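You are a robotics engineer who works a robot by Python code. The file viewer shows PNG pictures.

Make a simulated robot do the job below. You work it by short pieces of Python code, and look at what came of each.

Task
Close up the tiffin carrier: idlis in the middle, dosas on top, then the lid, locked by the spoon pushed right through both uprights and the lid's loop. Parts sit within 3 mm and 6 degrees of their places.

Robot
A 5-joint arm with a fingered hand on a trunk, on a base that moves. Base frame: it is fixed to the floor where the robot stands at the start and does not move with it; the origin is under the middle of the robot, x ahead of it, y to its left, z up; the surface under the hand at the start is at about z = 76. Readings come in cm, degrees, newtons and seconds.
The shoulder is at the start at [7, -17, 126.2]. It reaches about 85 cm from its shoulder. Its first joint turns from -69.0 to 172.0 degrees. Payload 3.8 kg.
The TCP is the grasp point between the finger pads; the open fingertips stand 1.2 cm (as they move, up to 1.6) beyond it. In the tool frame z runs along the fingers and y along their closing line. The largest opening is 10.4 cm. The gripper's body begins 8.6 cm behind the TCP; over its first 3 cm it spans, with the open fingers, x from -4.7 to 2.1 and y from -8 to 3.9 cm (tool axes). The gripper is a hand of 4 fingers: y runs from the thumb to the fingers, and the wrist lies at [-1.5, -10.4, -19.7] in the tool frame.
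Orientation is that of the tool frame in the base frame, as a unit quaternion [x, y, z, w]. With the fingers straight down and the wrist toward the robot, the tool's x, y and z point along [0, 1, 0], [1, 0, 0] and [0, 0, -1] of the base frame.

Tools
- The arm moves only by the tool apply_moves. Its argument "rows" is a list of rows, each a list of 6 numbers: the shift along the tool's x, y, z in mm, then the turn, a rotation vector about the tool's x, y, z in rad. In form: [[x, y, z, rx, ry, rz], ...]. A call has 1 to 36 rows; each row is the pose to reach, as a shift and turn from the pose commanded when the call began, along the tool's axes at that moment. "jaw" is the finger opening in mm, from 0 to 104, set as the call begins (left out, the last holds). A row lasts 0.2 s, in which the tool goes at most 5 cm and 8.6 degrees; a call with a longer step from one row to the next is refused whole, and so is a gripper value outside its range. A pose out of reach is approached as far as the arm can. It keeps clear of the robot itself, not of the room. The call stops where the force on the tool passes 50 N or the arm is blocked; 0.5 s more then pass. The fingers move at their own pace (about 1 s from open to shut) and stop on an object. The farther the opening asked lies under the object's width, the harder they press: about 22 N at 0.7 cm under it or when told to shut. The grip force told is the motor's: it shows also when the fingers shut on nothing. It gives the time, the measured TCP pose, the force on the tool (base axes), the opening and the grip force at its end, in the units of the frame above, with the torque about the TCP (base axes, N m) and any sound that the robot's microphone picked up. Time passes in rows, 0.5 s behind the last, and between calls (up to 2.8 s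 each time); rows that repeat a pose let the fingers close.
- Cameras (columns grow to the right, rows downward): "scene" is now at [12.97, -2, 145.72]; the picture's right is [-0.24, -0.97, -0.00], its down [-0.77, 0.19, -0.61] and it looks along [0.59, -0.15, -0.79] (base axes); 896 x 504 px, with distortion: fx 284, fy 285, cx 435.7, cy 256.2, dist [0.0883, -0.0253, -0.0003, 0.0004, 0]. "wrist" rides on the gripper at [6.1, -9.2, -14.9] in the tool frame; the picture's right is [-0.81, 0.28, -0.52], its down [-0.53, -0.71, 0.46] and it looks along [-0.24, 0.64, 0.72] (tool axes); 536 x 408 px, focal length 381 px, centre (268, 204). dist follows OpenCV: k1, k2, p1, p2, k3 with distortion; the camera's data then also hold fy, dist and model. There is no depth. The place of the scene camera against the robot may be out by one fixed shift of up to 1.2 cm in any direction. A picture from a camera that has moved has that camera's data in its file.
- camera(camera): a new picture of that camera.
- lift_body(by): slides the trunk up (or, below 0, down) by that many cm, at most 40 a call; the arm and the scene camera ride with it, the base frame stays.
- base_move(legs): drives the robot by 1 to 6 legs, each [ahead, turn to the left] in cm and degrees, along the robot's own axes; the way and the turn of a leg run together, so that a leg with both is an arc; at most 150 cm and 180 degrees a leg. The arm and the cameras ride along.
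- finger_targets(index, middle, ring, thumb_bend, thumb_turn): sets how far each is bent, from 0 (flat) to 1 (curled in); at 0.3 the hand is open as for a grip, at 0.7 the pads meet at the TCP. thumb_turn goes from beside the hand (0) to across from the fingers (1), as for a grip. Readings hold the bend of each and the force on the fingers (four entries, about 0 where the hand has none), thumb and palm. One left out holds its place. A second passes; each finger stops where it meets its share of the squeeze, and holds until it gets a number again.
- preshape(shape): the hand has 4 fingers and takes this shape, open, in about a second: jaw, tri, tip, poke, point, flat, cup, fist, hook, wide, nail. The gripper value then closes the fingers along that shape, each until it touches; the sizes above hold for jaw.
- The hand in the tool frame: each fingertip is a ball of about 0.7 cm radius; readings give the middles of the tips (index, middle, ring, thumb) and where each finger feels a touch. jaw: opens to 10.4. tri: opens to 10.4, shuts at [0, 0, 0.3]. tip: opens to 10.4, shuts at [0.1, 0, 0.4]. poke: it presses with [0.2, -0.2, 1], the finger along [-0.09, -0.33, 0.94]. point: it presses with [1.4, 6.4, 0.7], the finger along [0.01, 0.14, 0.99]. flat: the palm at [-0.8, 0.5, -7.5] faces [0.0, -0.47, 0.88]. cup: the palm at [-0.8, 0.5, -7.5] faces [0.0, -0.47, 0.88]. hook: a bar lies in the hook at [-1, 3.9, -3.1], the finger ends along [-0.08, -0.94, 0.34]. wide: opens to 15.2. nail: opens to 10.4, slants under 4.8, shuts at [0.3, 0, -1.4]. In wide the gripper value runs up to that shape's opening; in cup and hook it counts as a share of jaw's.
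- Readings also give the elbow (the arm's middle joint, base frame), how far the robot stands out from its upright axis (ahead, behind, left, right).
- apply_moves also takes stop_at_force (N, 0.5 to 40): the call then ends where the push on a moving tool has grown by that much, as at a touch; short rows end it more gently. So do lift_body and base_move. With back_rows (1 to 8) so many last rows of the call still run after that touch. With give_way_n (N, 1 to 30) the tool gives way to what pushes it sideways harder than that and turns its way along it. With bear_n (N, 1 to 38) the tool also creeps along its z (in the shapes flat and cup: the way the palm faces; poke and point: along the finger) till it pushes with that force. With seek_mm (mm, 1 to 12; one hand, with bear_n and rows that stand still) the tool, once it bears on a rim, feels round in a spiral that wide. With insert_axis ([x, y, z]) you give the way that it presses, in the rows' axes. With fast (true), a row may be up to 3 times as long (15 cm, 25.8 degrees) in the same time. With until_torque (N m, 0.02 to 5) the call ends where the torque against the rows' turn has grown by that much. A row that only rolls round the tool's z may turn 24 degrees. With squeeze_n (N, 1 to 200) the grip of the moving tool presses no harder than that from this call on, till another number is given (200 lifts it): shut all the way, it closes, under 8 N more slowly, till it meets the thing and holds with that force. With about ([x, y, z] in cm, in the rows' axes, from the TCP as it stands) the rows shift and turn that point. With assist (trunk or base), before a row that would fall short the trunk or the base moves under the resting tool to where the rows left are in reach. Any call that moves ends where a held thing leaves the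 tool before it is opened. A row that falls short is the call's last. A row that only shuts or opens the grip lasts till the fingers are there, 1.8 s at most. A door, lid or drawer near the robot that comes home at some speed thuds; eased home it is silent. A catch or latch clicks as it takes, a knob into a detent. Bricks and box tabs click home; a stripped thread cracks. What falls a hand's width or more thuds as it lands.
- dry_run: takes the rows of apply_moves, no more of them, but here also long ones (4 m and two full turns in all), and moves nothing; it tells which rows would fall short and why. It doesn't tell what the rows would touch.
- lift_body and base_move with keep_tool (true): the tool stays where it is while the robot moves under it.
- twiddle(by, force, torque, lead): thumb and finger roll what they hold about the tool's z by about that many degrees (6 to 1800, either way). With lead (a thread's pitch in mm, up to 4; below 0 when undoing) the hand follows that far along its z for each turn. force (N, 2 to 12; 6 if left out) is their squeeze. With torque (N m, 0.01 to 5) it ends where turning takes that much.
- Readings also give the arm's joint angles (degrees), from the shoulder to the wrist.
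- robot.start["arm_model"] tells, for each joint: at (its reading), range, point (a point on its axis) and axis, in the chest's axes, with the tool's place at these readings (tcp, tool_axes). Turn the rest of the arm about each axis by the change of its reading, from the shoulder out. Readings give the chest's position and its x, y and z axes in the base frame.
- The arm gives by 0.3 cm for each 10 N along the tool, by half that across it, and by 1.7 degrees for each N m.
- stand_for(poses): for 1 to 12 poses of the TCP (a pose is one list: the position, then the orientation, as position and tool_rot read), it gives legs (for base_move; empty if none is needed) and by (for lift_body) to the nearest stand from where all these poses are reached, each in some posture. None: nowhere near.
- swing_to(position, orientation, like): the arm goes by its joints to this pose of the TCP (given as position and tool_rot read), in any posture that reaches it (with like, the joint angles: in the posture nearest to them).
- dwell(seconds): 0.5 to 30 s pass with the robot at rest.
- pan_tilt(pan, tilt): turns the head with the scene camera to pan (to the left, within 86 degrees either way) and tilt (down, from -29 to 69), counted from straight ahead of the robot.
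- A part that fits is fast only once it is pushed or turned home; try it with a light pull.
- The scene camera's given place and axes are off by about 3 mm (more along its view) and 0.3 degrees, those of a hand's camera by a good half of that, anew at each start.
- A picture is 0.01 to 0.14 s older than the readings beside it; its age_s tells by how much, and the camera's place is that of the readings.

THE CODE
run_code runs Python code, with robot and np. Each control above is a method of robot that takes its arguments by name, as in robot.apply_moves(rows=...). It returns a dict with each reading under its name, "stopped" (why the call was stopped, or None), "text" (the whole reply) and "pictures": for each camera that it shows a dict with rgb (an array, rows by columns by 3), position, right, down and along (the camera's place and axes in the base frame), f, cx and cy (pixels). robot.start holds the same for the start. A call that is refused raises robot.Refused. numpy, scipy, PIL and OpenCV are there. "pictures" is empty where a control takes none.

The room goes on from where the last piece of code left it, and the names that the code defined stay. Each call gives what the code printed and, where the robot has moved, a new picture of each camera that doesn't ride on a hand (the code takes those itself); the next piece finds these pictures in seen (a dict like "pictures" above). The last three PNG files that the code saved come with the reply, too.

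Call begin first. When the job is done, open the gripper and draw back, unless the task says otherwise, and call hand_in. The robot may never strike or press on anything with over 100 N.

Request:
begin()

```text
The code runs in /workdir/runs/start0.
time: 0.0
position: [47.14, -38.89, 90.43]
tool_rot: [0.707, 0.707, 0.0, -0.001]
ft_force: [-0.3, 0.1, -0.4]
moment: [0.02, 0.0, -0.02]
finger_gap: 10.38
grip_force: 0.0
shape: jaw
bend: [0.3, 0.3, 0.3, 0.3, 0.97]
finger forces: [0.1, 0.0, 0.0, 0.1, 0.0, 0.0]
fingertips: [[0.62, 5.86, 0.38], [-1.07, 5.92, 0.38], [-2.89, 5.85, -0.03], [0.0, -5.93, 0.25]]
joint angles: [-53.0, 120.9, 0.0, 109.5, 0.0, -19.5, 120.9]
elbow: [22.85, -46.02, 133.96]
trunk travel left (down, up): [-71.4, 22.6]
robot x, y, heading: [0.09, -0.28, -0.0]
stands out: [54.7, 27.2, 30.9, 53.6]
chest position: [0.02, -0.07, 126.15]
chest axes: [[1.0, 0.0, 0.0], [0.0, 1.0, 0.0003], [0.0, -0.0003, 1.0]]
head pan, tilt: [-13.9, 52.4]
at 0 s; pictures: scene
```

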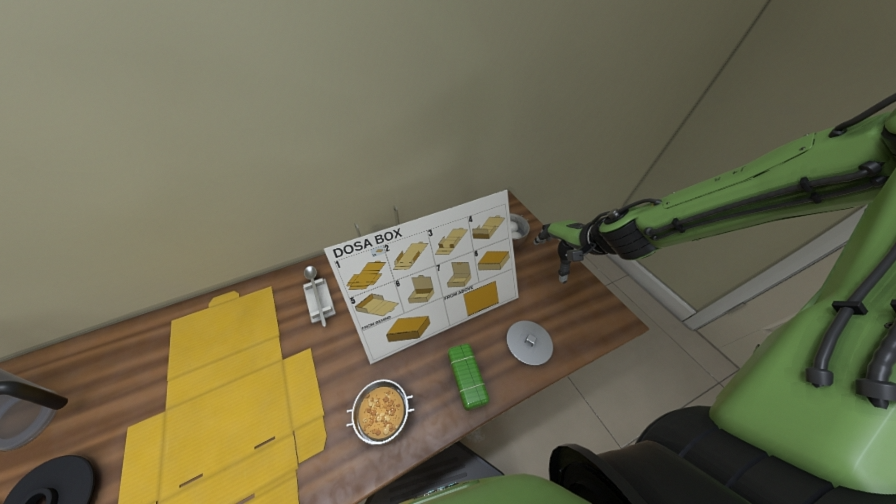

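```python
import numpy as np, cv2, json
from PIL import Image
s=robot.start
print(s.keys())
print(json.dumps(s['arm_model'],default=lambda o:np.array(o).tolist()))
p=s['pictures']['scene']
print({k:v for k,v in p.items() if k!='rgb'})
def save(rgb,name,crop=None,scale=1):
    im=Image.fromarray(np.asarray(rgb).astype(np.uint8))
    if crop: im=im.crop(crop)
    if scale!=1: im=im.resize((int(im.width*scale),int(im.height*scale)),Image.LANCZOS)
    im.save(name)
save(p['rgb'],'a.png',(280,160,660,480),3.5)
w=robot.camera(camera='wrist')
print({k:v for k,v in w.items() if k!='pictures'})
print({k:v for k,v in w['pictures']['wrist'].items() if k!='rgb'})
save(w['pictures']['wrist']['rgb'],'b.png',None,2)
```

```text
dict_keys(['stopped', 'text', 'time', 'position', 'tool_rot', 'ft_force', 'moment', 'finger_gap', 'grip_force', 'shape', 'bend', 'finger forces', 'fingertips', 'joint angles', 'elbow', 'trunk travel left (down, up)', 'robot x, y, heading', 'stands out', 'chest position', 'chest axes', 'head pan, tilt', 'pictures', 'arm_model'])
{"at": [-53.0, 120.92, 0.0, 109.49, 0.0, -19.48, 120.92], "range": [[-66.0, 170.0], [-23.0, 147.0], [0.0, 0.0], [2.0, 144.0], [0.0, 0.0], [-115.0, 115.0], [-172.0, 172.0]], "point": [[6.99, -10.01, 0.01], [6.99, -16.92, 0.01], [11.17, -25.66, 3.16], [22.71, -46.05, 8.15], [28.36, -45.85, 0.46], [36.66, -40.34, -16.04], [39.97, -40.34, -20.43]], "axis": [[0.0, -1.0, 0.0003], [-0.6019, 0.0002, 0.7986], [0.0, 0.0, 0.0], [0.6851, 0.5139, 0.5162], [0.0, 0.0, 0.0], [0.6851, 0.5139, 0.5162], [0.6019, -0.0001, -0.7986]], "slides": [false, false, false, false, false, false, false], "tcp": [47.1, -38.85, -35.76], "tool_axes": [[-0.0001, 1.0, -0.0002], [1.0, 0.0001, 0.0001], [0.0001, -0.0002, -1.0]]}
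{'position': array([ 12.97,  -2.  , 145.72]), 'right': array([-2.396e-01, -9.709e-01, -2.000e-04]), 'down': array([-0.7695,  0.1901, -0.6097]), 'along': array([ 0.592 , -0.1459, -0.7926]), 'f': 284.0, 'cx': 435.7, 'cy': 256.2, 'fy': 285.0, 'dist': array([ 0.0883, -0.0253, -0.0003,  0.0004,  0.    ]), 'model': 'radial', 'age_s': 0.051}
{'stopped': None, 'text': 'taken', 'taken': ''}
{'position': array([ 37.88, -32.82, 105.2 ]), 'right': array([ 0.2761, -0.8108,  0.516 ]), 'down': array([-0.7125, -0.533 , -0.4563]), 'along': array([ 0.6451, -0.2417, -0.7249]), 'f': 381.4, 'cx': 268.0, 'cy': 204.0, 'age_s': 0.047}
at 0 s; pictures: a.png, b.png
```

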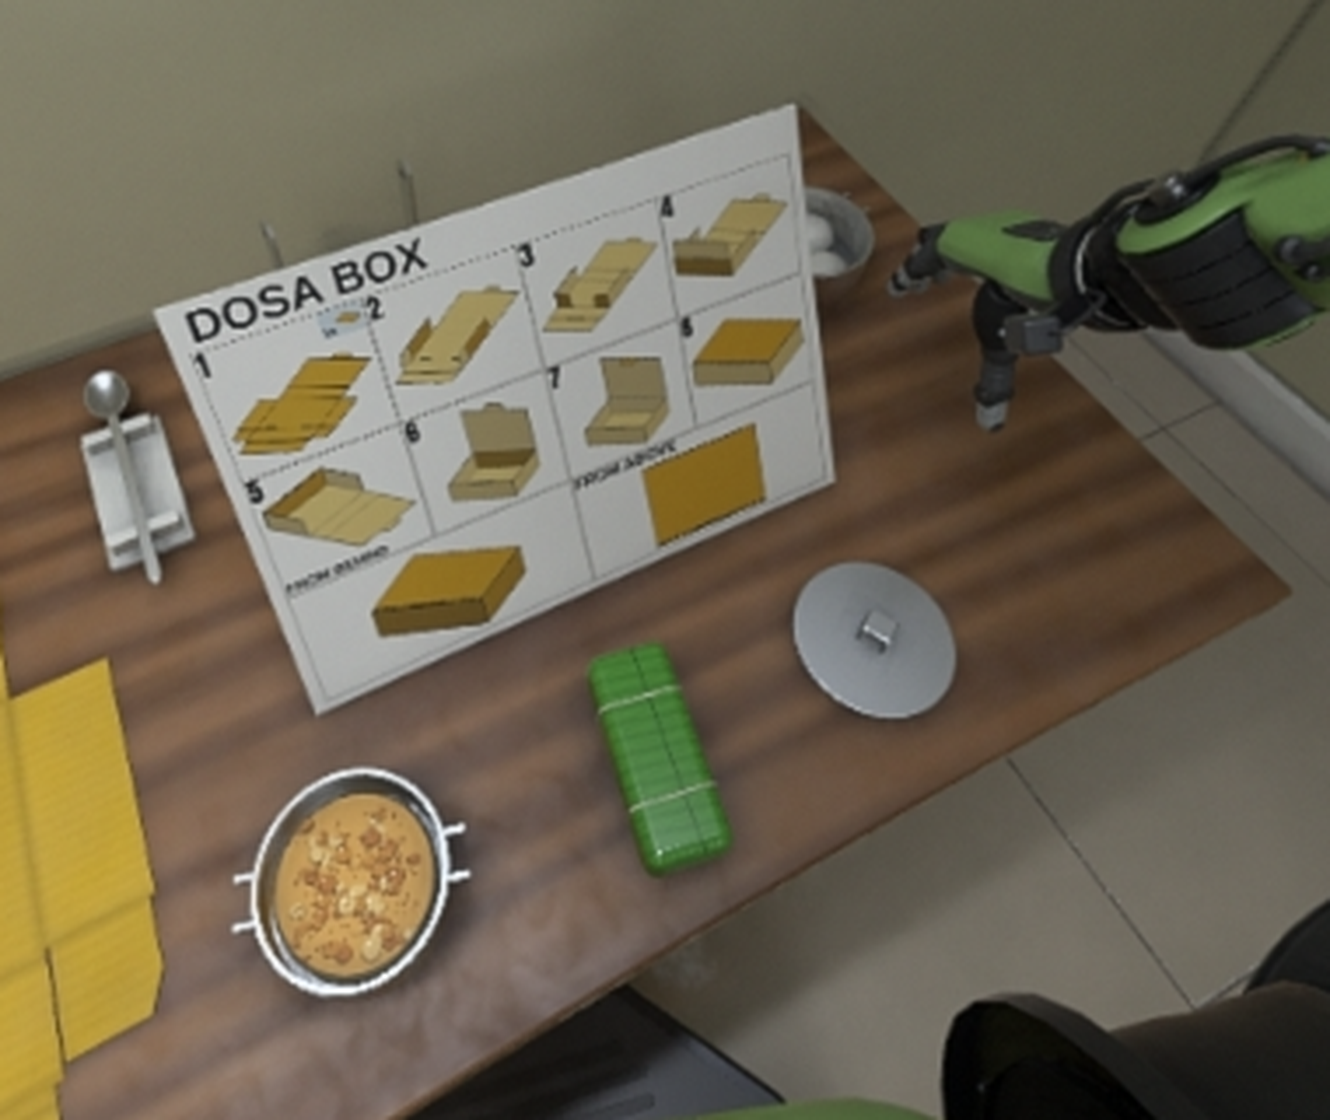

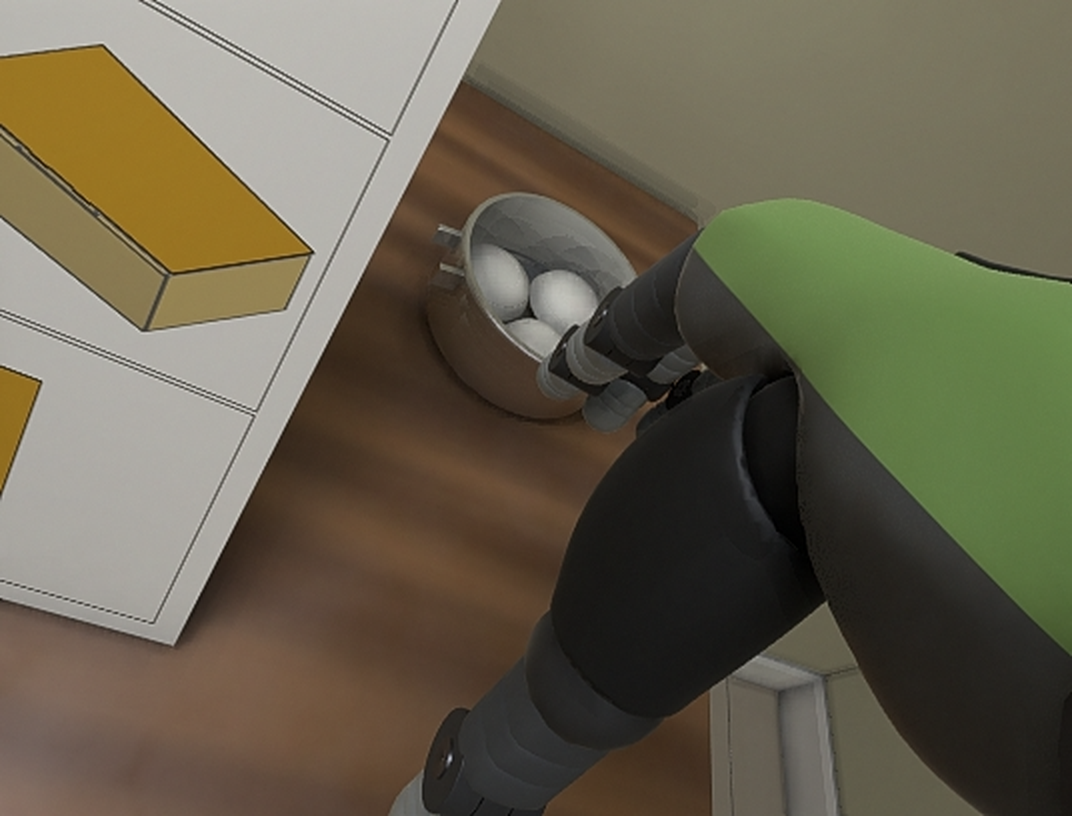

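```python
from scipy.spatial.transform import Rotation as Rot
np.set_printoptions(precision=3,suppress=True,linewidth=160)
def KD(p):
    K=np.array([[p['f'],0,p['cx']],[0,p.get('fy',p['f']),p['cy']],[0,0,1.]])
    D=np.array(p.get('dist',np.zeros(5)),float)
    return K,D
def ray(p,u,v):
    K,D=KD(p)
    x=cv2.undistortPointsIter(np.array([[[u,v]]],float),K,D,None,None,(3,100,1e-9))[0,0]
    d=x[0]*np.array(p['right'])+x[1]*np.array(p['down'])+np.array(p['along'])
    return np.array(p['position'],float),d/np.linalg.norm(d)
def onz(p,u,v,z):
    o,d=ray(p,u,v); return o+d*(z-o[2])/d[2]
def proj(p,X):
    X=np.atleast_2d(np.array(X,float))-np.array(p['position'])
    C=np.stack([X@np.array(p['right']),X@np.array(p['down']),X@np.array(p['along'])],1)
    K,D=KD(p)
    return cv2.projectPoints(C,np.zeros(3),np.zeros(3),K,D)[0][:,0]
def tri(obs):
    A=np.zeros((3,3));b=np.zeros(3);R=[]
    for p,u,v in obs:
        o,d=ray(p,u,v);M=np.eye(3)-np.outer(d,d);A+=M;b+=M@o;R.append((o,M))
    X=np.linalg.solve(A,b)
    return X,[float(np.linalg.norm(M@(X-o))) for o,M in R]
P0=s['pictures']['scene']; W0=w['pictures']['wrist']
def c(u,v): return (280+u/3.5-0.5,160+v/3.5-0.5)
for n,(u,v),z in [('signBL',(317,714),76),('signBR',(835,482),76),('lid',(875,640),77),('dosa',(352,880),81),('leaf',(660,760),78),('spoonbowl',(105,393),78),('spoonend',(155,582),78),('tablecorner',(1291,592),76),('tablefar',(800,105),76),('tablefront',(400,1115),76),('idli',(820,235),81),('wall',(0,385),76)]:
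    print(n,onz(P0,*c(u,v),z))
print(onz(W0,175/2,645/2,76), onz(W0,465/2,80/2,76))
print(s['text'])
```

```text
signBL [37.691  7.967 76.   ]
signBR [ 45.733 -33.533  76.   ]
lid [ 33.091 -30.559  77.   ]
dosa [26.323  6.149 81.   ]
leaf [ 28.813 -13.37   78.   ]
spoonbowl [66.741 21.723 78.   ]
spoonend [49.035 17.914 78.   ]
tablecorner [ 30.174 -60.983  76.   ]
tablefar [ 88.936 -48.53   76.   ]
tablefront [15.818  5.478 76.   ]
idli [ 66.686 -40.159  81.   ]
wall [71.243 30.706 76.   ]
[ 45.583 -33.44   76.   ] [ 84.753 -29.633  76.   ]
time: 0.0
position: [47.14, -38.89, 90.43]
tool_rot: [0.707, 0.707, 0.0, -0.001]
ft_force: [-0.3, 0.1, -0.4]
moment: [0.02, 0.0, -0.02]
finger_gap: 10.38
grip_force: 0.0
shape: jaw
bend: [0.3, 0.3, 0.3, 0.3, 0.97]
finger forces: [0.1, 0.0, 0.0, 0.1, 0.0, 0.0]
fingertips: [[0.62, 5.86, 0.38], [-1.07, 5.92, 0.38], [-2.89, 5.85, -0.03], [0.0, -5.93, 0.25]]
joint angles: [-53.0, 120.9, 0.0, 109.5, 0.0, -19.5, 120.9]
elbow: [22.85, -46.02, 133.96]
trunk travel left (down, up): [-71.4, 22.6]
robot x, y, heading: [0.09, -0.28, -0.0]
stands out: [54.7, 27.2, 30.9, 53.6]
chest position: [0.02, -0.07, 126.15]
chest axes: [[1.0, 0.0, 0.0], [0.0, 1.0, 0.0003], [0.0, -0.0003, 1.0]]
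head pan, tilt: [-13.9, 52.4]
at 0 s; pictures: none, as the robot has not moved
```

```python
def show(r,keys=('stopped','time','position','tool_rot','ft_force','moment','finger_gap','grip_force','joint angles','trunk travel left (down, up)','robot x, y, heading','chest position')):
    print(' | '.join(f"{k}: {r.get(k)}" for k in keys))
r=robot.lift_body(by=21); show(r)
P1=robot.camera(camera='scene')['pictures']['scene']
W1=robot.camera(camera='wrist')['pictures']['wrist']
save(P1['rgb'],'a.png',(280,200,660,500),3.5)
save(W1['rgb'],'b.png',None,2)
```

```text
stopped: None | time: 2.9 | position: [47.11, -38.92, 111.32] | tool_rot: [0.707, 0.707, 0.0, -0.001] | ft_force: [-1.1, -0.5, 0.7] | moment: [-0.03, -0.01, -0.01] | finger_gap: 10.38 | grip_force: 0.0 | joint angles: [-53.0, 120.9, 0.0, 109.4, 0.0, -19.4, 120.9] | trunk travel left (down, up): [-92.4, 1.6] | robot x, y, heading: [0.09, -0.28, -0.0] | chest position: [0.04, -0.04, 147.13]
at 3 s; pictures: scene, a.png, b.png
```

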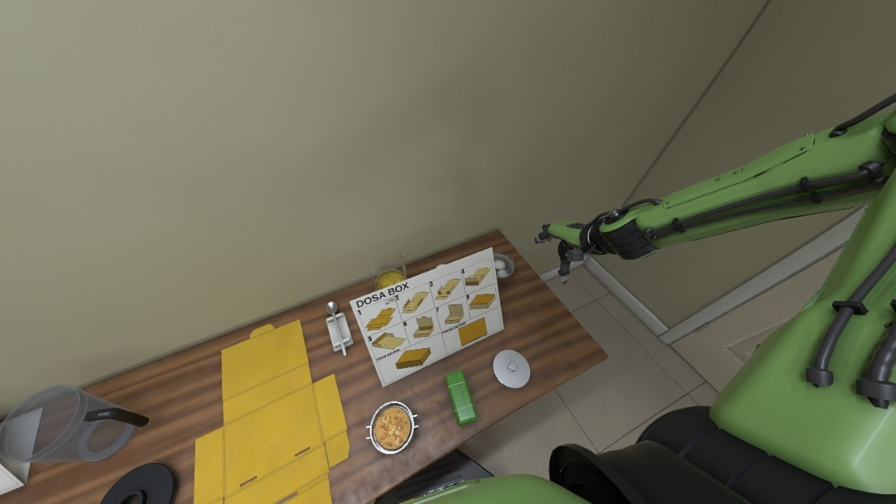

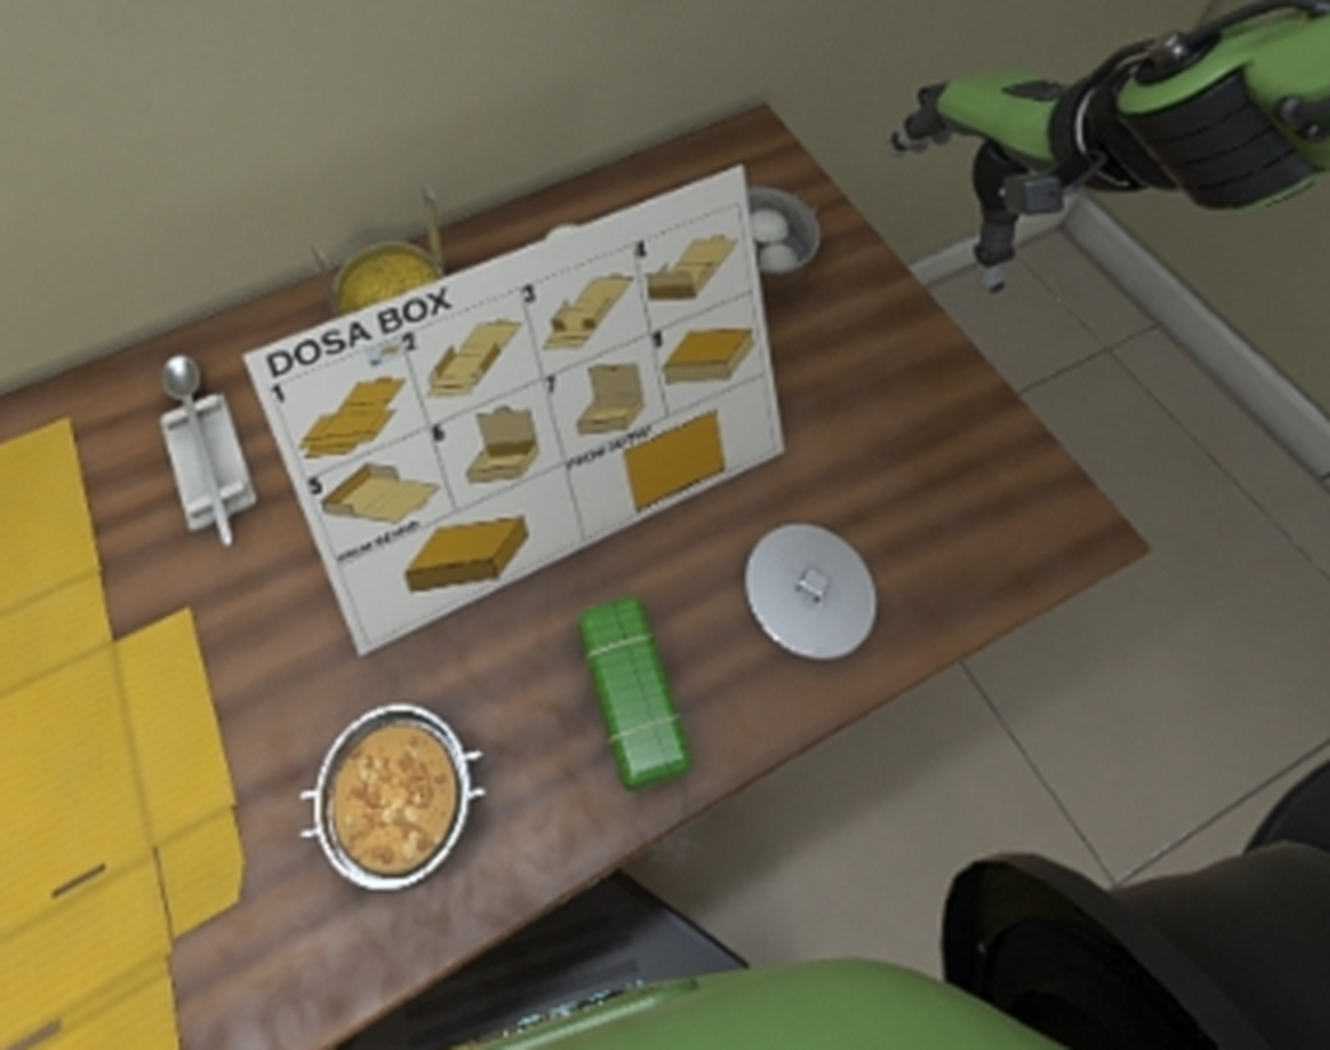

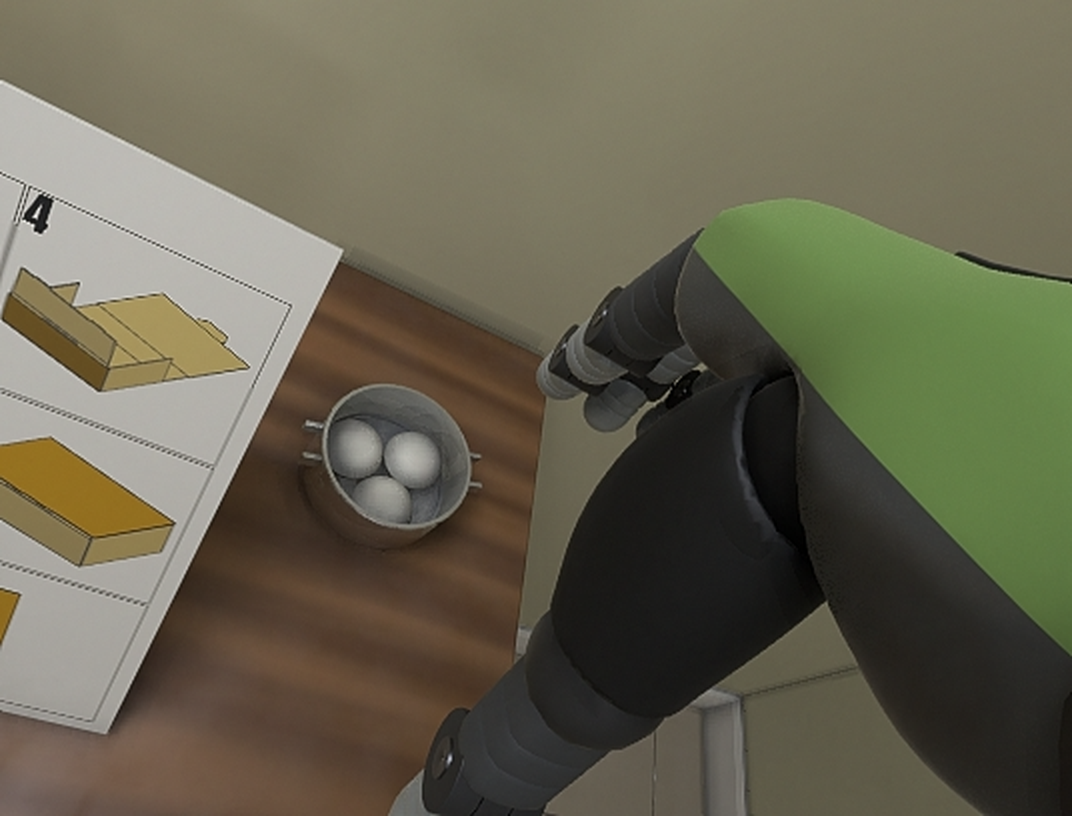

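```python
def c1(u,v): return (280+u/3.5-0.5,200+v/3.5-0.5)
print('signTL',tri([(P0,*c(153,310)),(P1,*c1(243,354))]))
print('signTR',tri([(P0,*c(797,103)),(P1,*c1(744,165)),(W1,343/2,250/2)]))
print('signBR',tri([(P0,*c(835,482)),(P1,*c1(785,451)),(W1,108/2,734/2),(W0,175/2,645/2)]))
print('signBL',tri([(P0,*c(317,714)),(P1,*c1(360,655))]))
print('upL',tri([(P0,*c(266,226)),(P1,*c1(316,248))]))
print('upR',tri([(P0,*c(403,161)),(P1,*c1(427,188))]))
print('idli ear',tri([(W0,438/2,226/2),(W1,305/2,421/2)]))
AM=s['arm_model']
act=[0,1,3,5,6]
at=np.array(AM['at']); pts=np.array(AM['point']); axs=np.array(AM['axis']); rng=np.array(AM['range'])
tcp0=np.array(AM['tcp']); R0=np.array(AM['tool_axes']).T
def fk(q,allp=False):
    R=np.eye(3);t=np.zeros(3);PP=[]
    for i,qi in zip(act,q):
        Ri=Rot.from_rotvec(axs[i]/np.linalg.norm(axs[i])*np.radians(qi-at[i])).as_matrix()
        PP.append(R@pts[i]+t)
        t=t+R@(pts[i]-Ri@pts[i]);R=R@Ri
    if allp: return R@tcp0+t,R@R0,PP
    return R@tcp0+t,R@R0
print(fk(at[act],True))
print(robot.dry_run(rows=[[100,0,0,0,0,0]]))
```

```text
signTL (array([ 52.645,  10.841, 102.223]), [0.021462917365307085, 0.021462917365306897])
signTR (array([ 60.157, -30.573, 102.697]), [0.06877816311972859, 0.05756546949041417, 0.013632292954158352])
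signBR (array([ 45.532, -33.397,  76.404]), [0.04651711859343174, 0.106820465709419, 0.06728000905951868, 0.06364138622433789])
signBL (array([37.736,  8.032, 75.83 ]), [0.04311653887299476, 0.043116538873001764])
upL (array([68.462,  5.892, 91.773]), [0.07520272325723656, 0.07520272325723464])
upR (array([72.396, -5.036, 92.386]), [0.06597652378175721, 0.0659765237817581])
idli ear (array([ 66.003, -33.146,  80.588]), [0.04730835358538715, 0.04730835358539736])
(array([ 47.1 , -38.85, -35.76]), array([[-0.,  1.,  0.],
       [ 1.,  0., -0.],
       [-0.,  0., -1.]]), [array([  6.99, -10.01,   0.01]), array([  6.99, -16.92,   0.01]), array([ 22.71, -46.05,   8.15]), array([ 36.66, -40.34, -16.04]), array([ 39.97, -40.34, -20.43])])
{'stopped': None, 'text': "would fall short: row 1 (row 1: the arm can't take that pose from this posture; short by 9.0 cm and 0.0 degrees; no clear posture reaches the last pose from here; with assist the robot looks for a place from which the rows are in reach)\nfingertips at the last pose, as now bent (base frame): [[52.9, -28.3, 111.1], [53.0, -30.0, 111.0], [53.0, -31.7, 111.4], [41.2, -28.9, 111.2]]", 'would fall short': "row 1 (row 1: the arm can't take that pose from this posture; short by 9.0 cm and 0.0 degrees; no clear posture reaches the last pose from here; with assist the robot looks for a place from which the rows are in reach)", 'fingertips at the last pose, as now bent (base frame)': [[52.9, -28.3, 111.1], [53.0, -30.0, 111.0], [53.0, -31.7, 111.4], [41.2, -28.9, 111.2]], 'pictures': {}}
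at 3 s; pictures: scene
```

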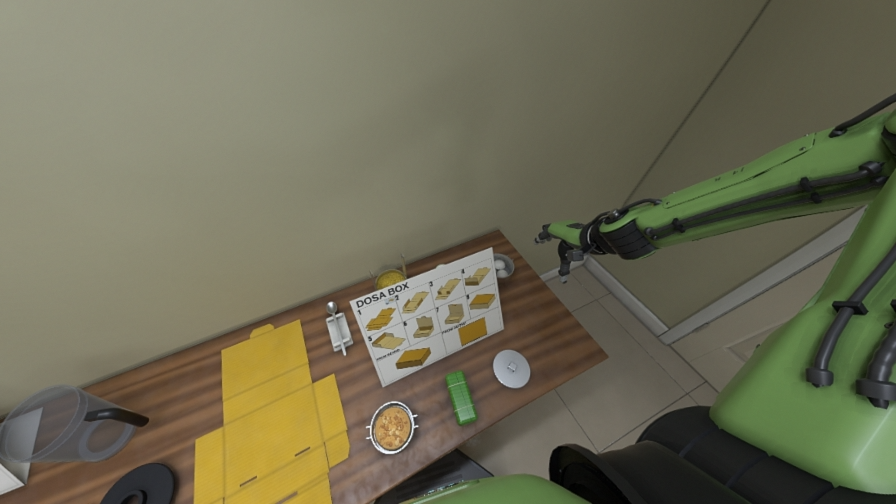

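```python
LK={}
for i,(pa,ti) in enumerate([(-70,60),(60,60),(0,69)]):
    robot.pan_tilt(pan=pa,tilt=ti)
    LK[i]=robot.camera(camera='scene')['pictures']['scene']
    save(LK[i]['rgb'],f'l{i}.png',None,1.5)
r=robot.pan_tilt(pan=0,tilt=52); show(r)
```

```text
stopped: None | time: 10.0 | position: [47.15, -38.9, 111.37] | tool_rot: [0.707, 0.707, 0.0, -0.001] | ft_force: [-0.8, 0.4, 0.8] | moment: [0.0, 0.0, 0.03] | finger_gap: 10.38 | grip_force: 0.0 | joint angles: [-53.0, 120.9, 0.0, 109.4, 0.0, -19.4, 120.9] | trunk travel left (down, up): [-92.4, 1.6] | robot x, y, heading: [0.09, -0.28, -0.0] | chest position: [0.04, -0.01, 147.14]
at 10 s; pictures: scene, l0.png, l1.png, l2.png
```

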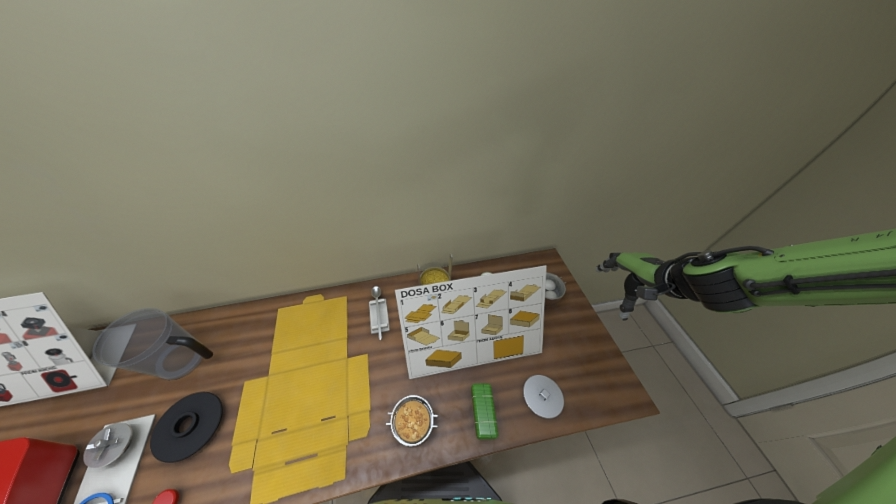

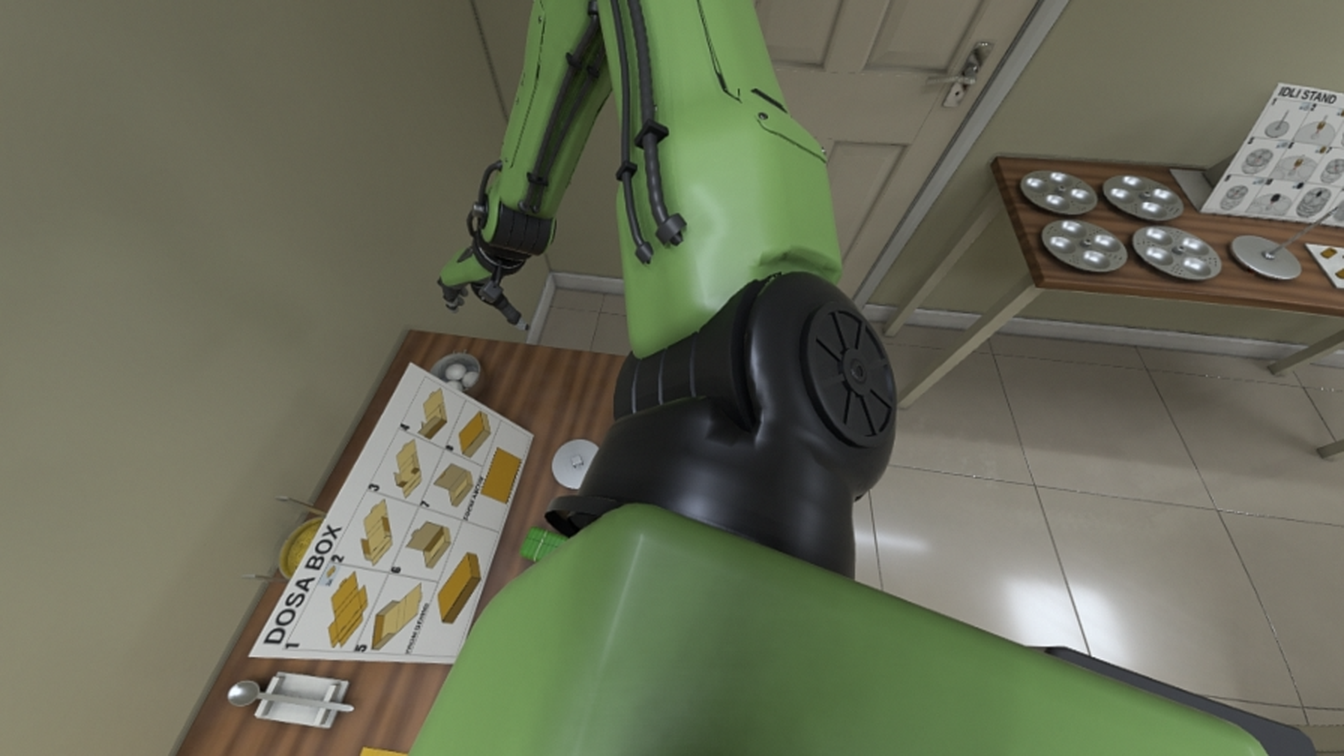

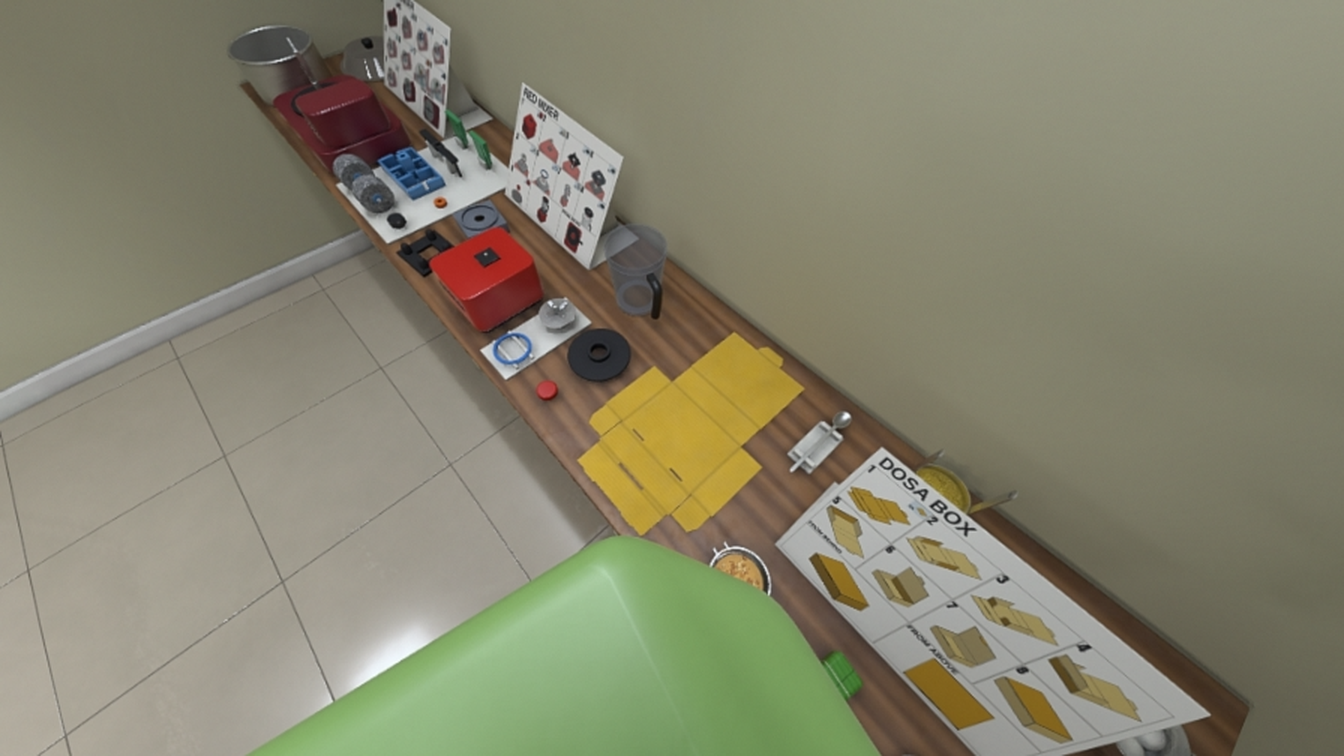

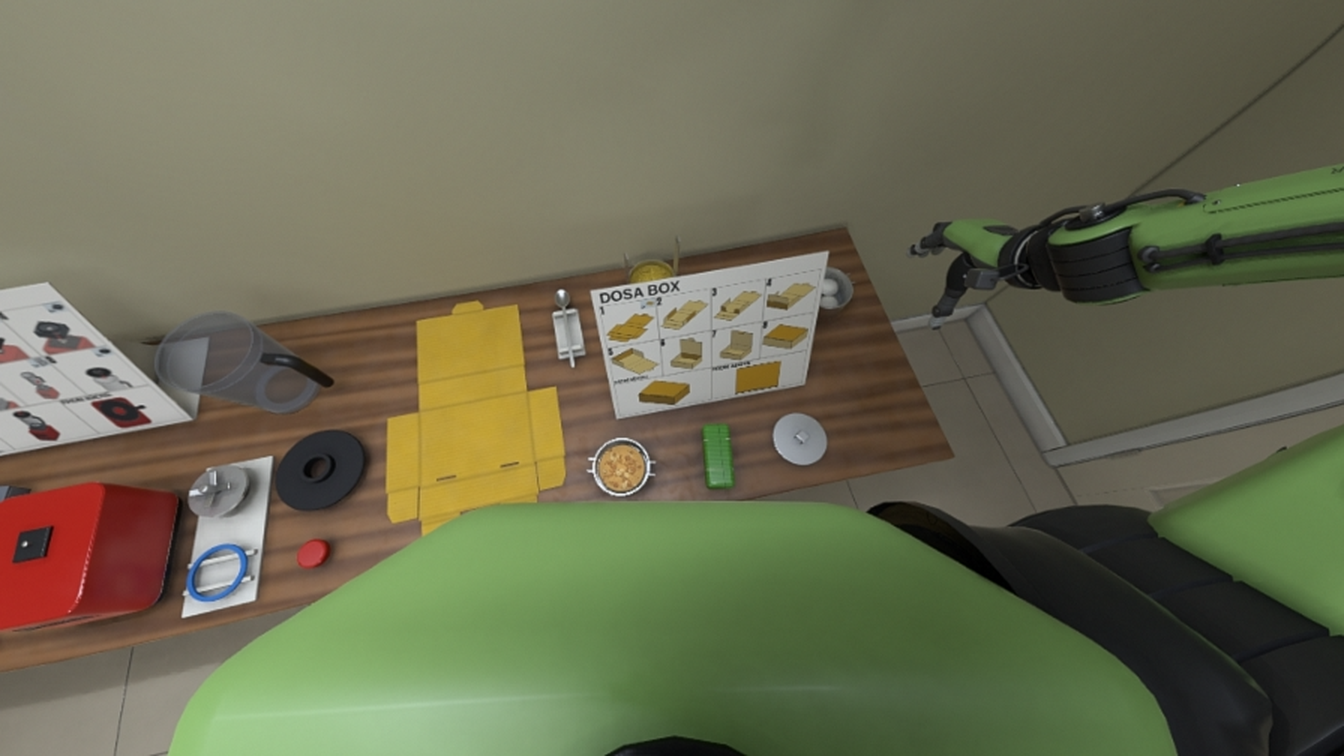

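```python
from scipy.optimize import least_squares, minimize
P2=seen['scene']
print('far edge',[onz(LK[2],u/1.5,v/1.5,76) for u,v in [(846,227),(560,286),(270,321)]])
print('near edge',[onz(LK[2],u/1.5,v/1.5,76) for u,v in [(954,458),(700,500),(100,654)]])
print('floor corner',onz(LK[2],963/1.5,322/1.5,0),onz(LK[2],900/1.5,333/1.5,0),onz(LK[2],1050/1.5,468/1.5,0))
th=np.radians(10.7); NV=np.array([np.cos(th),np.sin(th),0]); LV=np.array([-np.sin(th),np.cos(th),0]); ZV=np.array([0,0,1.])
def nl(X): X=np.array(X,float); return np.stack([X@NV,X@LV,X[...,2]],-1)
def fromnl(n,l,z): return n*NV+l*LV+z*ZV
for u,v,z in [(846,227,76),(560,286,76),(270,321,76),(954,458,76),(700,500,76),(100,654,76),(963,322,0),(900,333,0),(1050,468,0)]: print(nl(onz(LK[2],u/1.5,v/1.5,z)))
SG=np.array([[37.72,8.0,76],[45.6,-33.45,76],[60.16,-30.57,102.6],[52.6,10.84,102.4]]); print(nl(SG))
def Rz(a): return Rot.from_euler('z',a,degrees=True).as_matrix()
def fkw(b,h,q,allp=False):
    t,R,PP=fk(q,True); B=Rz(b[2]); o=np.array([b[0],b[1],h])
    if allp: return o+B@t,B@R,[o+B@x for x in PP]
    return o+B@t,B@R
def state(r):
    q=np.array(r['joint angles'])[act]; cp=r['chest position']; ca=np.array(r['chest axes'])
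    return np.array([cp[0],cp[1],r['robot x, y, heading'][2]]),cp[2],q
def pose(r): return np.array(r['position'],float),Rot.from_quat(r['tool_rot']).as_matrix()
print(fkw(*state(r)),pose(r))
# dosa tin + lid size
for nme,z,L in [('dosa',81,[(258,880),(452,850),(362,768),(335,995)]),('lid',77,[(794,625),(956,660),(862,562),(893,718)])]:
    print(nme,[nl(onz(P0,*c(u,v),z)) for u,v in L])
print('ears',[tri([(P0,*c(*a)),(P1,*c1(*b))]) for a,b in [((235,880),(302,797)),((234,929),(302,835)),((466,828),(481,754)),((469,875),(484,791))]])
```

```text
far edge [array([ 87.91 , -48.467,  76.   ]), array([70.876, 22.799, 76.   ]), array([60.453, 86.213, 76.   ])]
near edge [array([ 29.565, -60.652,  76.   ]), array([20.604, -9.309, 76.   ]), array([-3.493, 93.6  , 76.   ])]
floor corner [ 103.12  -130.334    0.   ] [  98.184 -104.004    0.   ] [  42.283 -145.072    0.   ]
[ 77.383 -63.946  76.   ]
[73.877  9.243 76.   ]
[75.409 73.49  76.   ]
[ 17.79  -65.087  76.   ]
[ 18.518 -12.972  76.   ]
[13.946 92.621 76.   ]
[  77.128 -147.214    0.   ]
[  77.167 -120.426    0.   ]
[  14.613 -150.4      0.   ]
[[ 38.549   0.858  76.   ]
 [ 38.597 -41.335  76.   ]
 [ 53.438 -41.208 102.6  ]
 [ 53.698   0.885 102.4  ]]
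(array([ 47.16 , -38.906, 111.381]), array([[-0.,  1.,  0.],
       [ 1.,  0., -0.],
       [-0.,  0., -1.]])) (array([ 47.15, -38.9 , 111.37]), array([[ 0.   ,  1.   , -0.001],
       [ 1.   ,  0.   ,  0.001],
       [ 0.001, -0.001, -1.   ]]))
dosa [array([29.289,  5.962, 81.   ]), array([25.997, -4.532, 81.   ]), array([32.416, -1.138, 81.   ]), array([22.313,  3.527, 81.   ])]
lid [array([ 30.005, -31.644,  77.   ]), array([ 23.505, -40.351,  77.   ]), array([ 31.993, -38.834,  77.   ]), array([ 22.082, -34.064,  77.   ])]
ears [(array([28.178, 12.789, 80.108]), [0.051728391137519716, 0.0517283911375208]), (array([26.081, 13.242, 78.635]), [0.02770651302223734, 0.02770651302224855]), (array([27.579, -0.527, 79.729]), [0.07081786190395006, 0.07081786190395001]), (array([25.496, -0.22 , 77.832]), [0.04624728839548942, 0.04624728839548972])]
at 10 s; pictures: none, as the robot has not moved
```

```python
CAMP=np.array([6.1,-9.2,-14.9])
p_,R_=pose(s); CAMR=R_.T@np.stack([W0['right'],W0['down'],W0['along']],1); CAMP=R_.T@(W0['position']-p_); print(CAMP,CAMR)
HS=np.array([[0.6,5.9,0.3,.9],[-2.9,5.9,0,.9],[0.6,6.2,-3,1.3],[-3,6.2,-3,1.3],[0.6,4.5,-6,1.5],[-3,4.5,-6,1.5],[0,-6,.2,1],[0,-5.6,-3.5,1.3],[0,-5,-7,1.9],[-1.3,1,-9.5,3],[-1,-4.5,-11,3.5],[-1.5,-7,-15,3.8],[-1.5,-10.4,-19.7,4.3],[6.1,-9.2,-14.9,2.5]])
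def spheres(b,h,q,HS=HS):
    t,R,PP=fkw(b,h,q,True)
    S=[np.r_[t+R@x[:3],x[3]] for x in HS]
    for f in np.linspace(0,1,8): S.append(np.r_[PP[3]*(1-f)+PP[2]*f,4.5+f*1.5])
    for f in np.linspace(0,1,6): S.append(np.r_[PP[2]*(1-f)+PP[1]*f,6.])
    return np.array(S)
SGn=nl(SG)
def dsign(Xn):
    a=np.array([38.55,76.]);bb=np.array([53.6,102.6]);d=bb-a
    P=Xn[:,[0,2]];t=np.clip((P-a)@d/(d@d),0,1);e=np.linalg.norm(P-a-t[:,None]*d,axis=1)
    dl=np.maximum(0,np.maximum(Xn[:,1]-0.9,-41.3-Xn[:,1]))
    return np.hypot(e,dl)
WALL=77.2
def clear(b,h,q,HS=HS):
    S=spheres(b,h,q,HS);Xn=nl(S[:,:3])
    return dict(sign=(dsign(Xn)-S[:,3]).min(),wall=(WALL-Xn[:,0]-S[:,3]).min(),table=(Xn[:,2]-76-S[:,3]).min())
def camof(t,R):
    C=R@CAMR
    return dict(position=t+R@CAMP,right=C[:,0],down=C[:,1],along=C[:,2],f=381.4,cx=268.,cy=204.)
LO=rng[act,0]+3;HI=rng[act,1]-3
def planview(b,h,q0,campos,target,pix=(150,200),wq=0.02,freeh=False,freehead=False,minclear=4):
    def un(x): return np.array([b[0],b[1],x[6] if freehead else b[2]]),(x[5] if freeh else h),x[:5]
    def f(x):
        bb,hh,q=un(x);t,R=fkw(bb,hh,q);cm=camof(t,R)
        d=np.array(target)-cm['position'];d/=np.linalg.norm(d)
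        dd=(pix[0]-268)/381.4*cm['right']+(pix[1]-204)/381.4*cm['down']+cm['along'];dd/=np.linalg.norm(dd)
        cl=clear(bb,hh,q)
        return np.r_[(cm['position']-campos),(d-dd)*60,wq*(q-q0),[5*min(0,v-minclear) for v in cl.values()],0.02*(x[5]-h),0.02*(x[6]-b[2])]
    o=least_squares(f,np.r_[np.clip(q0,LO+.1,HI-.1),min(h,147.4),b[2]],bounds=(np.r_[LO,90,-180],np.r_[HI,147.5,180]))
    return un(o.x),o.cost
CAR=np.array([70.4,0.4,84])
b,h,q=state(r)
for cp in [fromnl(52,-15,125),fromnl(56,-15,122),fromnl(52,-25,122)]:
  for q0 in [q,np.array([60,10,40,-60,0.]),np.array([60,10,40,60,0.])]:
    st,cost=planview(b,h,q0,cp,CAR,freehead=True)
    t,R=fkw(*st);print(st,round(cost,2),nl(t),nl(camof(t,R)['position']),clear(*st))
```

```text
[  6.091  -9.281 -14.748] [[-0.81  -0.534 -0.243]
 [ 0.275 -0.712  0.646]
 [-0.518  0.457  0.724]]
(array([ 0.04 , -0.01 , 29.046]), 147.14, array([-63.   , 144.   ,  94.894,  -6.448, 115.635])) 1.71 [ 62.48  -19.261 110.591] [ 51.381 -16.268 125.034] {'sign': np.float64(9.040073867481984), 'wall': np.float64(6.827531406719555), 'table': np.float64(32.068083498801435)}
(array([ 0.04 , -0.01 , -2.032]), 147.14, array([ 36.426,  -8.78 ,  76.279, -86.815, -17.978])) 0.66 [ 59.554 -20.395 108.955] [ 52.078 -15.059 124.967] {'sign': np.float64(6.194630568367998), 'wall': np.float64(9.352614107380088), 'table': np.float64(30.72972277932515)}
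(array([ 0.04, -0.01, -2.48]), 147.14, array([ 38.013,  -9.67 ,  73.611, -85.835, -24.46 ])) 4.8 [ 60.256 -20.313 109.128] [ 52.108 -15.144 124.864] {'sign': np.float64(6.427165997049163), 'wall': np.float64(8.50297262703506), 'table': np.float64(30.871523489957532)}
(array([ 0.04 , -0.01 , 40.104]), 147.14, array([-63.   , 126.625,  89.062,  -0.998,  92.736])) 9.35 [ 65.662 -18.435 108.26 ] [ 53.798 -17.838 122.389] {'sign': np.float64(10.131760755306503), 'wall': np.float64(4.693170500929836), 'table': np.float64(29.563442766937804)}
(array([ 0.04 , -0.01 , -2.674]), 147.14, array([ 43.946,  -8.965,  55.697, -77.312, -15.643])) 0.29 [ 62.369 -20.306 105.444] [ 56.061 -15.044 121.975] {'sign': np.float64(3.9999584170601716), 'wall': np.float64(6.475610729699835), 'table': np.float64(26.88012559311)}
(array([ 0.04 , -0.01 , 12.489]), 147.14, array([-13.415,  14.104,  94.153,  -3.332,  17.527])) 603.78 [ 51.241 -22.086  98.801] [ 34.498 -16.672 104.377] {'sign': np.float64(1.0671872009916097), 'wall': np.float64(20.378269216494957), 'table': np.float64(17.76995354303196)}
(array([ 0.04 , -0.01 , 39.881]), 147.14, array([-56.432, 104.505,  85.385,   6.771, 106.421])) 0.68 [ 61.73 -25.66 106.47] [ 51.948 -24.929 122.107] {'sign': np.float64(3.997976620553782), 'wall': np.float64(7.062972578180163), 'table': np.float64(28.88781661759989)}
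(array([  0.04 ,  -0.01 , -19.725]), 147.14, array([ 35.09 , -19.149,  63.881, -79.926,  22.046])) 8.59 [ 55.446 -22.781 104.719] [ 52.966 -21.7   122.979] {'sign': np.float64(3.952099615879644), 'wall': np.float64(14.98750186121013), 'table': np.float64(24.53379309378736)}
(array([ 0.04 , -0.01 , 34.541]), 147.14, array([-27.927,  42.537,  48.435,  49.149, 124.923])) 674.38 [ 45.264 -33.018  93.704] [ 33.739 -40.53  106.011] {'sign': np.float64(-0.34633450888336426), 'wall': np.float64(25.45796281329725), 'table': np.float64(13.189579530404961)}
at 10 s; pictures: none, as the robot has not moved
```

```python
LOG=[]
cur=r
def upd(r_):
    global cur
    cur=r_; LOG.append({k:v for k,v in r_.items() if k!='pictures'}); return r_
def relrow(t0,R0_,t,R): return list(np.r_[R0_.T@(t-t0)*10,Rot.from_matrix(R0_.T@R).as_rotvec()])
def jrows(q1,stepcm=2.0,stepdeg=4,minn=2):
    b,h,q=state(cur); t0,R0_=fkw(b,h,q)
    fine=[fkw(b,h,q+(q1-q)*f) for f in np.linspace(0,1,41)]
    mx=max(max(np.linalg.norm(a[0]-c_[0])/stepcm,np.degrees(Rot.from_matrix(a[1].T@c_[1]).magnitude())/stepdeg) for a,c_ in zip(fine,fine[1:]))
    n=max(minn,int(np.ceil(mx*40)))
    Q=[q+(q1-q)*f for f in np.arange(1,n+1)/n]
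    cl=[clear(b,h,x) for x in Q]
    return [relrow(t0,R0_,*fkw(b,h,x)) for x in Q],{k:round(min(c_[k] for c_ in cl),1) for k in cl[0]}
q1=np.array([-61,140,94,-8,112.])
rows,cl=jrows(q1); print(len(rows),cl,[ (a,clear(np.array([0,0,a]),h,q1)) for a in (10,20,29)])
d=robot.dry_run(rows=rows); print(d['text'])
```

```text
8 {'sign': np.float64(10.2), 'wall': np.float64(23.3), 'table': np.float64(33.7)} [(10, {'sign': np.float64(8.690381034446732), 'wall': np.float64(15.331283747967046), 'table': np.float64(33.727575103048046)}), (20, {'sign': np.float64(9.146800225811027), 'wall': np.float64(9.13384797684905), 'table': np.float64(33.727575103048046)}), (29, {'sign': np.float64(10.69544073987585), 'wall': np.float64(5.286542755190308), 'table': np.float64(33.727575103048046)})]
every row is in reach
fingertips at the last pose, as now bent (base frame): [[59.2, -38.2, 110.6], [59.9, -39.7, 111.0], [60.6, -41.1, 111.9], [48.6, -42.8, 112.7]]
at 10 s; pictures: scene
```

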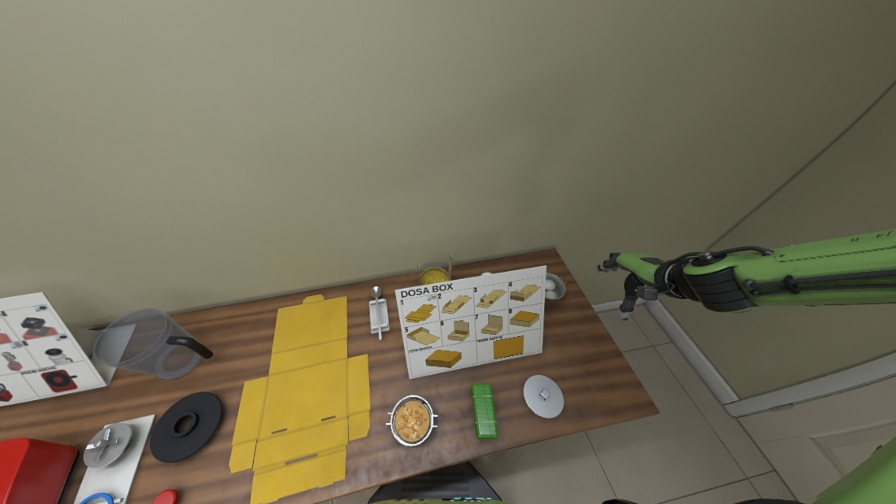

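```python
WP={}
def wr(name,fn=None,scale=2,crop=None):
    p=robot.camera(camera='wrist')['pictures']['wrist']; p['state']=dict(cur); p['state'].pop('pictures',None); WP[name]=p
    if fn: save(p['rgb'],fn,crop,scale)
    return p
r=upd(robot.apply_moves(rows=rows+[rows[-1]])); show(r); print(fkw(*state(r))[0])
wr('v0','a.png')
r=upd(robot.base_move(legs=[[0,13]])); show(r)
wr('v1','b.png')
r=upd(robot.base_move(legs=[[0,13]])); show(r)
wr('v2','c.png')
print(clear(*state(r)))
```

```text
stopped: None | time: 12.1 | position: [54.04, -40.82, 111.92] | tool_rot: [0.552, 0.818, -0.143, 0.075] | ft_force: [0.3, -0.3, -1.3] | moment: [0.01, -0.02, 0.01] | finger_gap: 10.38 | grip_force: 0.0 | joint angles: [-60.9, 140.0, 0.0, 94.0, 0.0, -7.8, 112.0] | trunk travel left (down, up): [-92.4, 1.6] | robot x, y, heading: [0.09, -0.28, -0.0] | chest position: [0.04, -0.01, 147.14]
[ 54.143 -40.679 112.021]
stopped: None | time: 13.7 | position: [61.7, -27.57, 111.91] | tool_rot: [0.457, 0.875, -0.132, 0.09] | ft_force: [0.4, 0.2, 0.2] | moment: [-0.02, 0.01, -0.01] | finger_gap: 10.36 | grip_force: 0.1 | joint angles: [-60.9, 140.0, 0.0, 94.1, 0.0, -7.8, 112.1] | trunk travel left (down, up): [-92.4, 1.6] | robot x, y, heading: [0.29, -0.07, 12.8] | chest position: [0.09, 0.04, 147.2]
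stopped: None | time: 15.1 | position: [66.55, -13.05, 111.97] | tool_rot: [0.356, 0.921, -0.12, 0.105] | ft_force: [-0.9, 0.2, 0.4] | moment: [0.06, 0.04, 0.01] | finger_gap: 10.36 | grip_force: 0.0 | joint angles: [-60.8, 139.9, 0.0, 94.1, 0.0, -7.8, 112.0] | trunk travel left (down, up): [-92.4, 1.6] | robot x, y, heading: [0.05, -0.16, 25.6] | chest position: [0.04, -0.18, 147.14]
{'sign': np.float64(10.024228171564763), 'wall': np.float64(6.5725309330349235), 'table': np.float64(33.820921558054)}
at 15 s; pictures: scene, a.png, b.png, c.png
```

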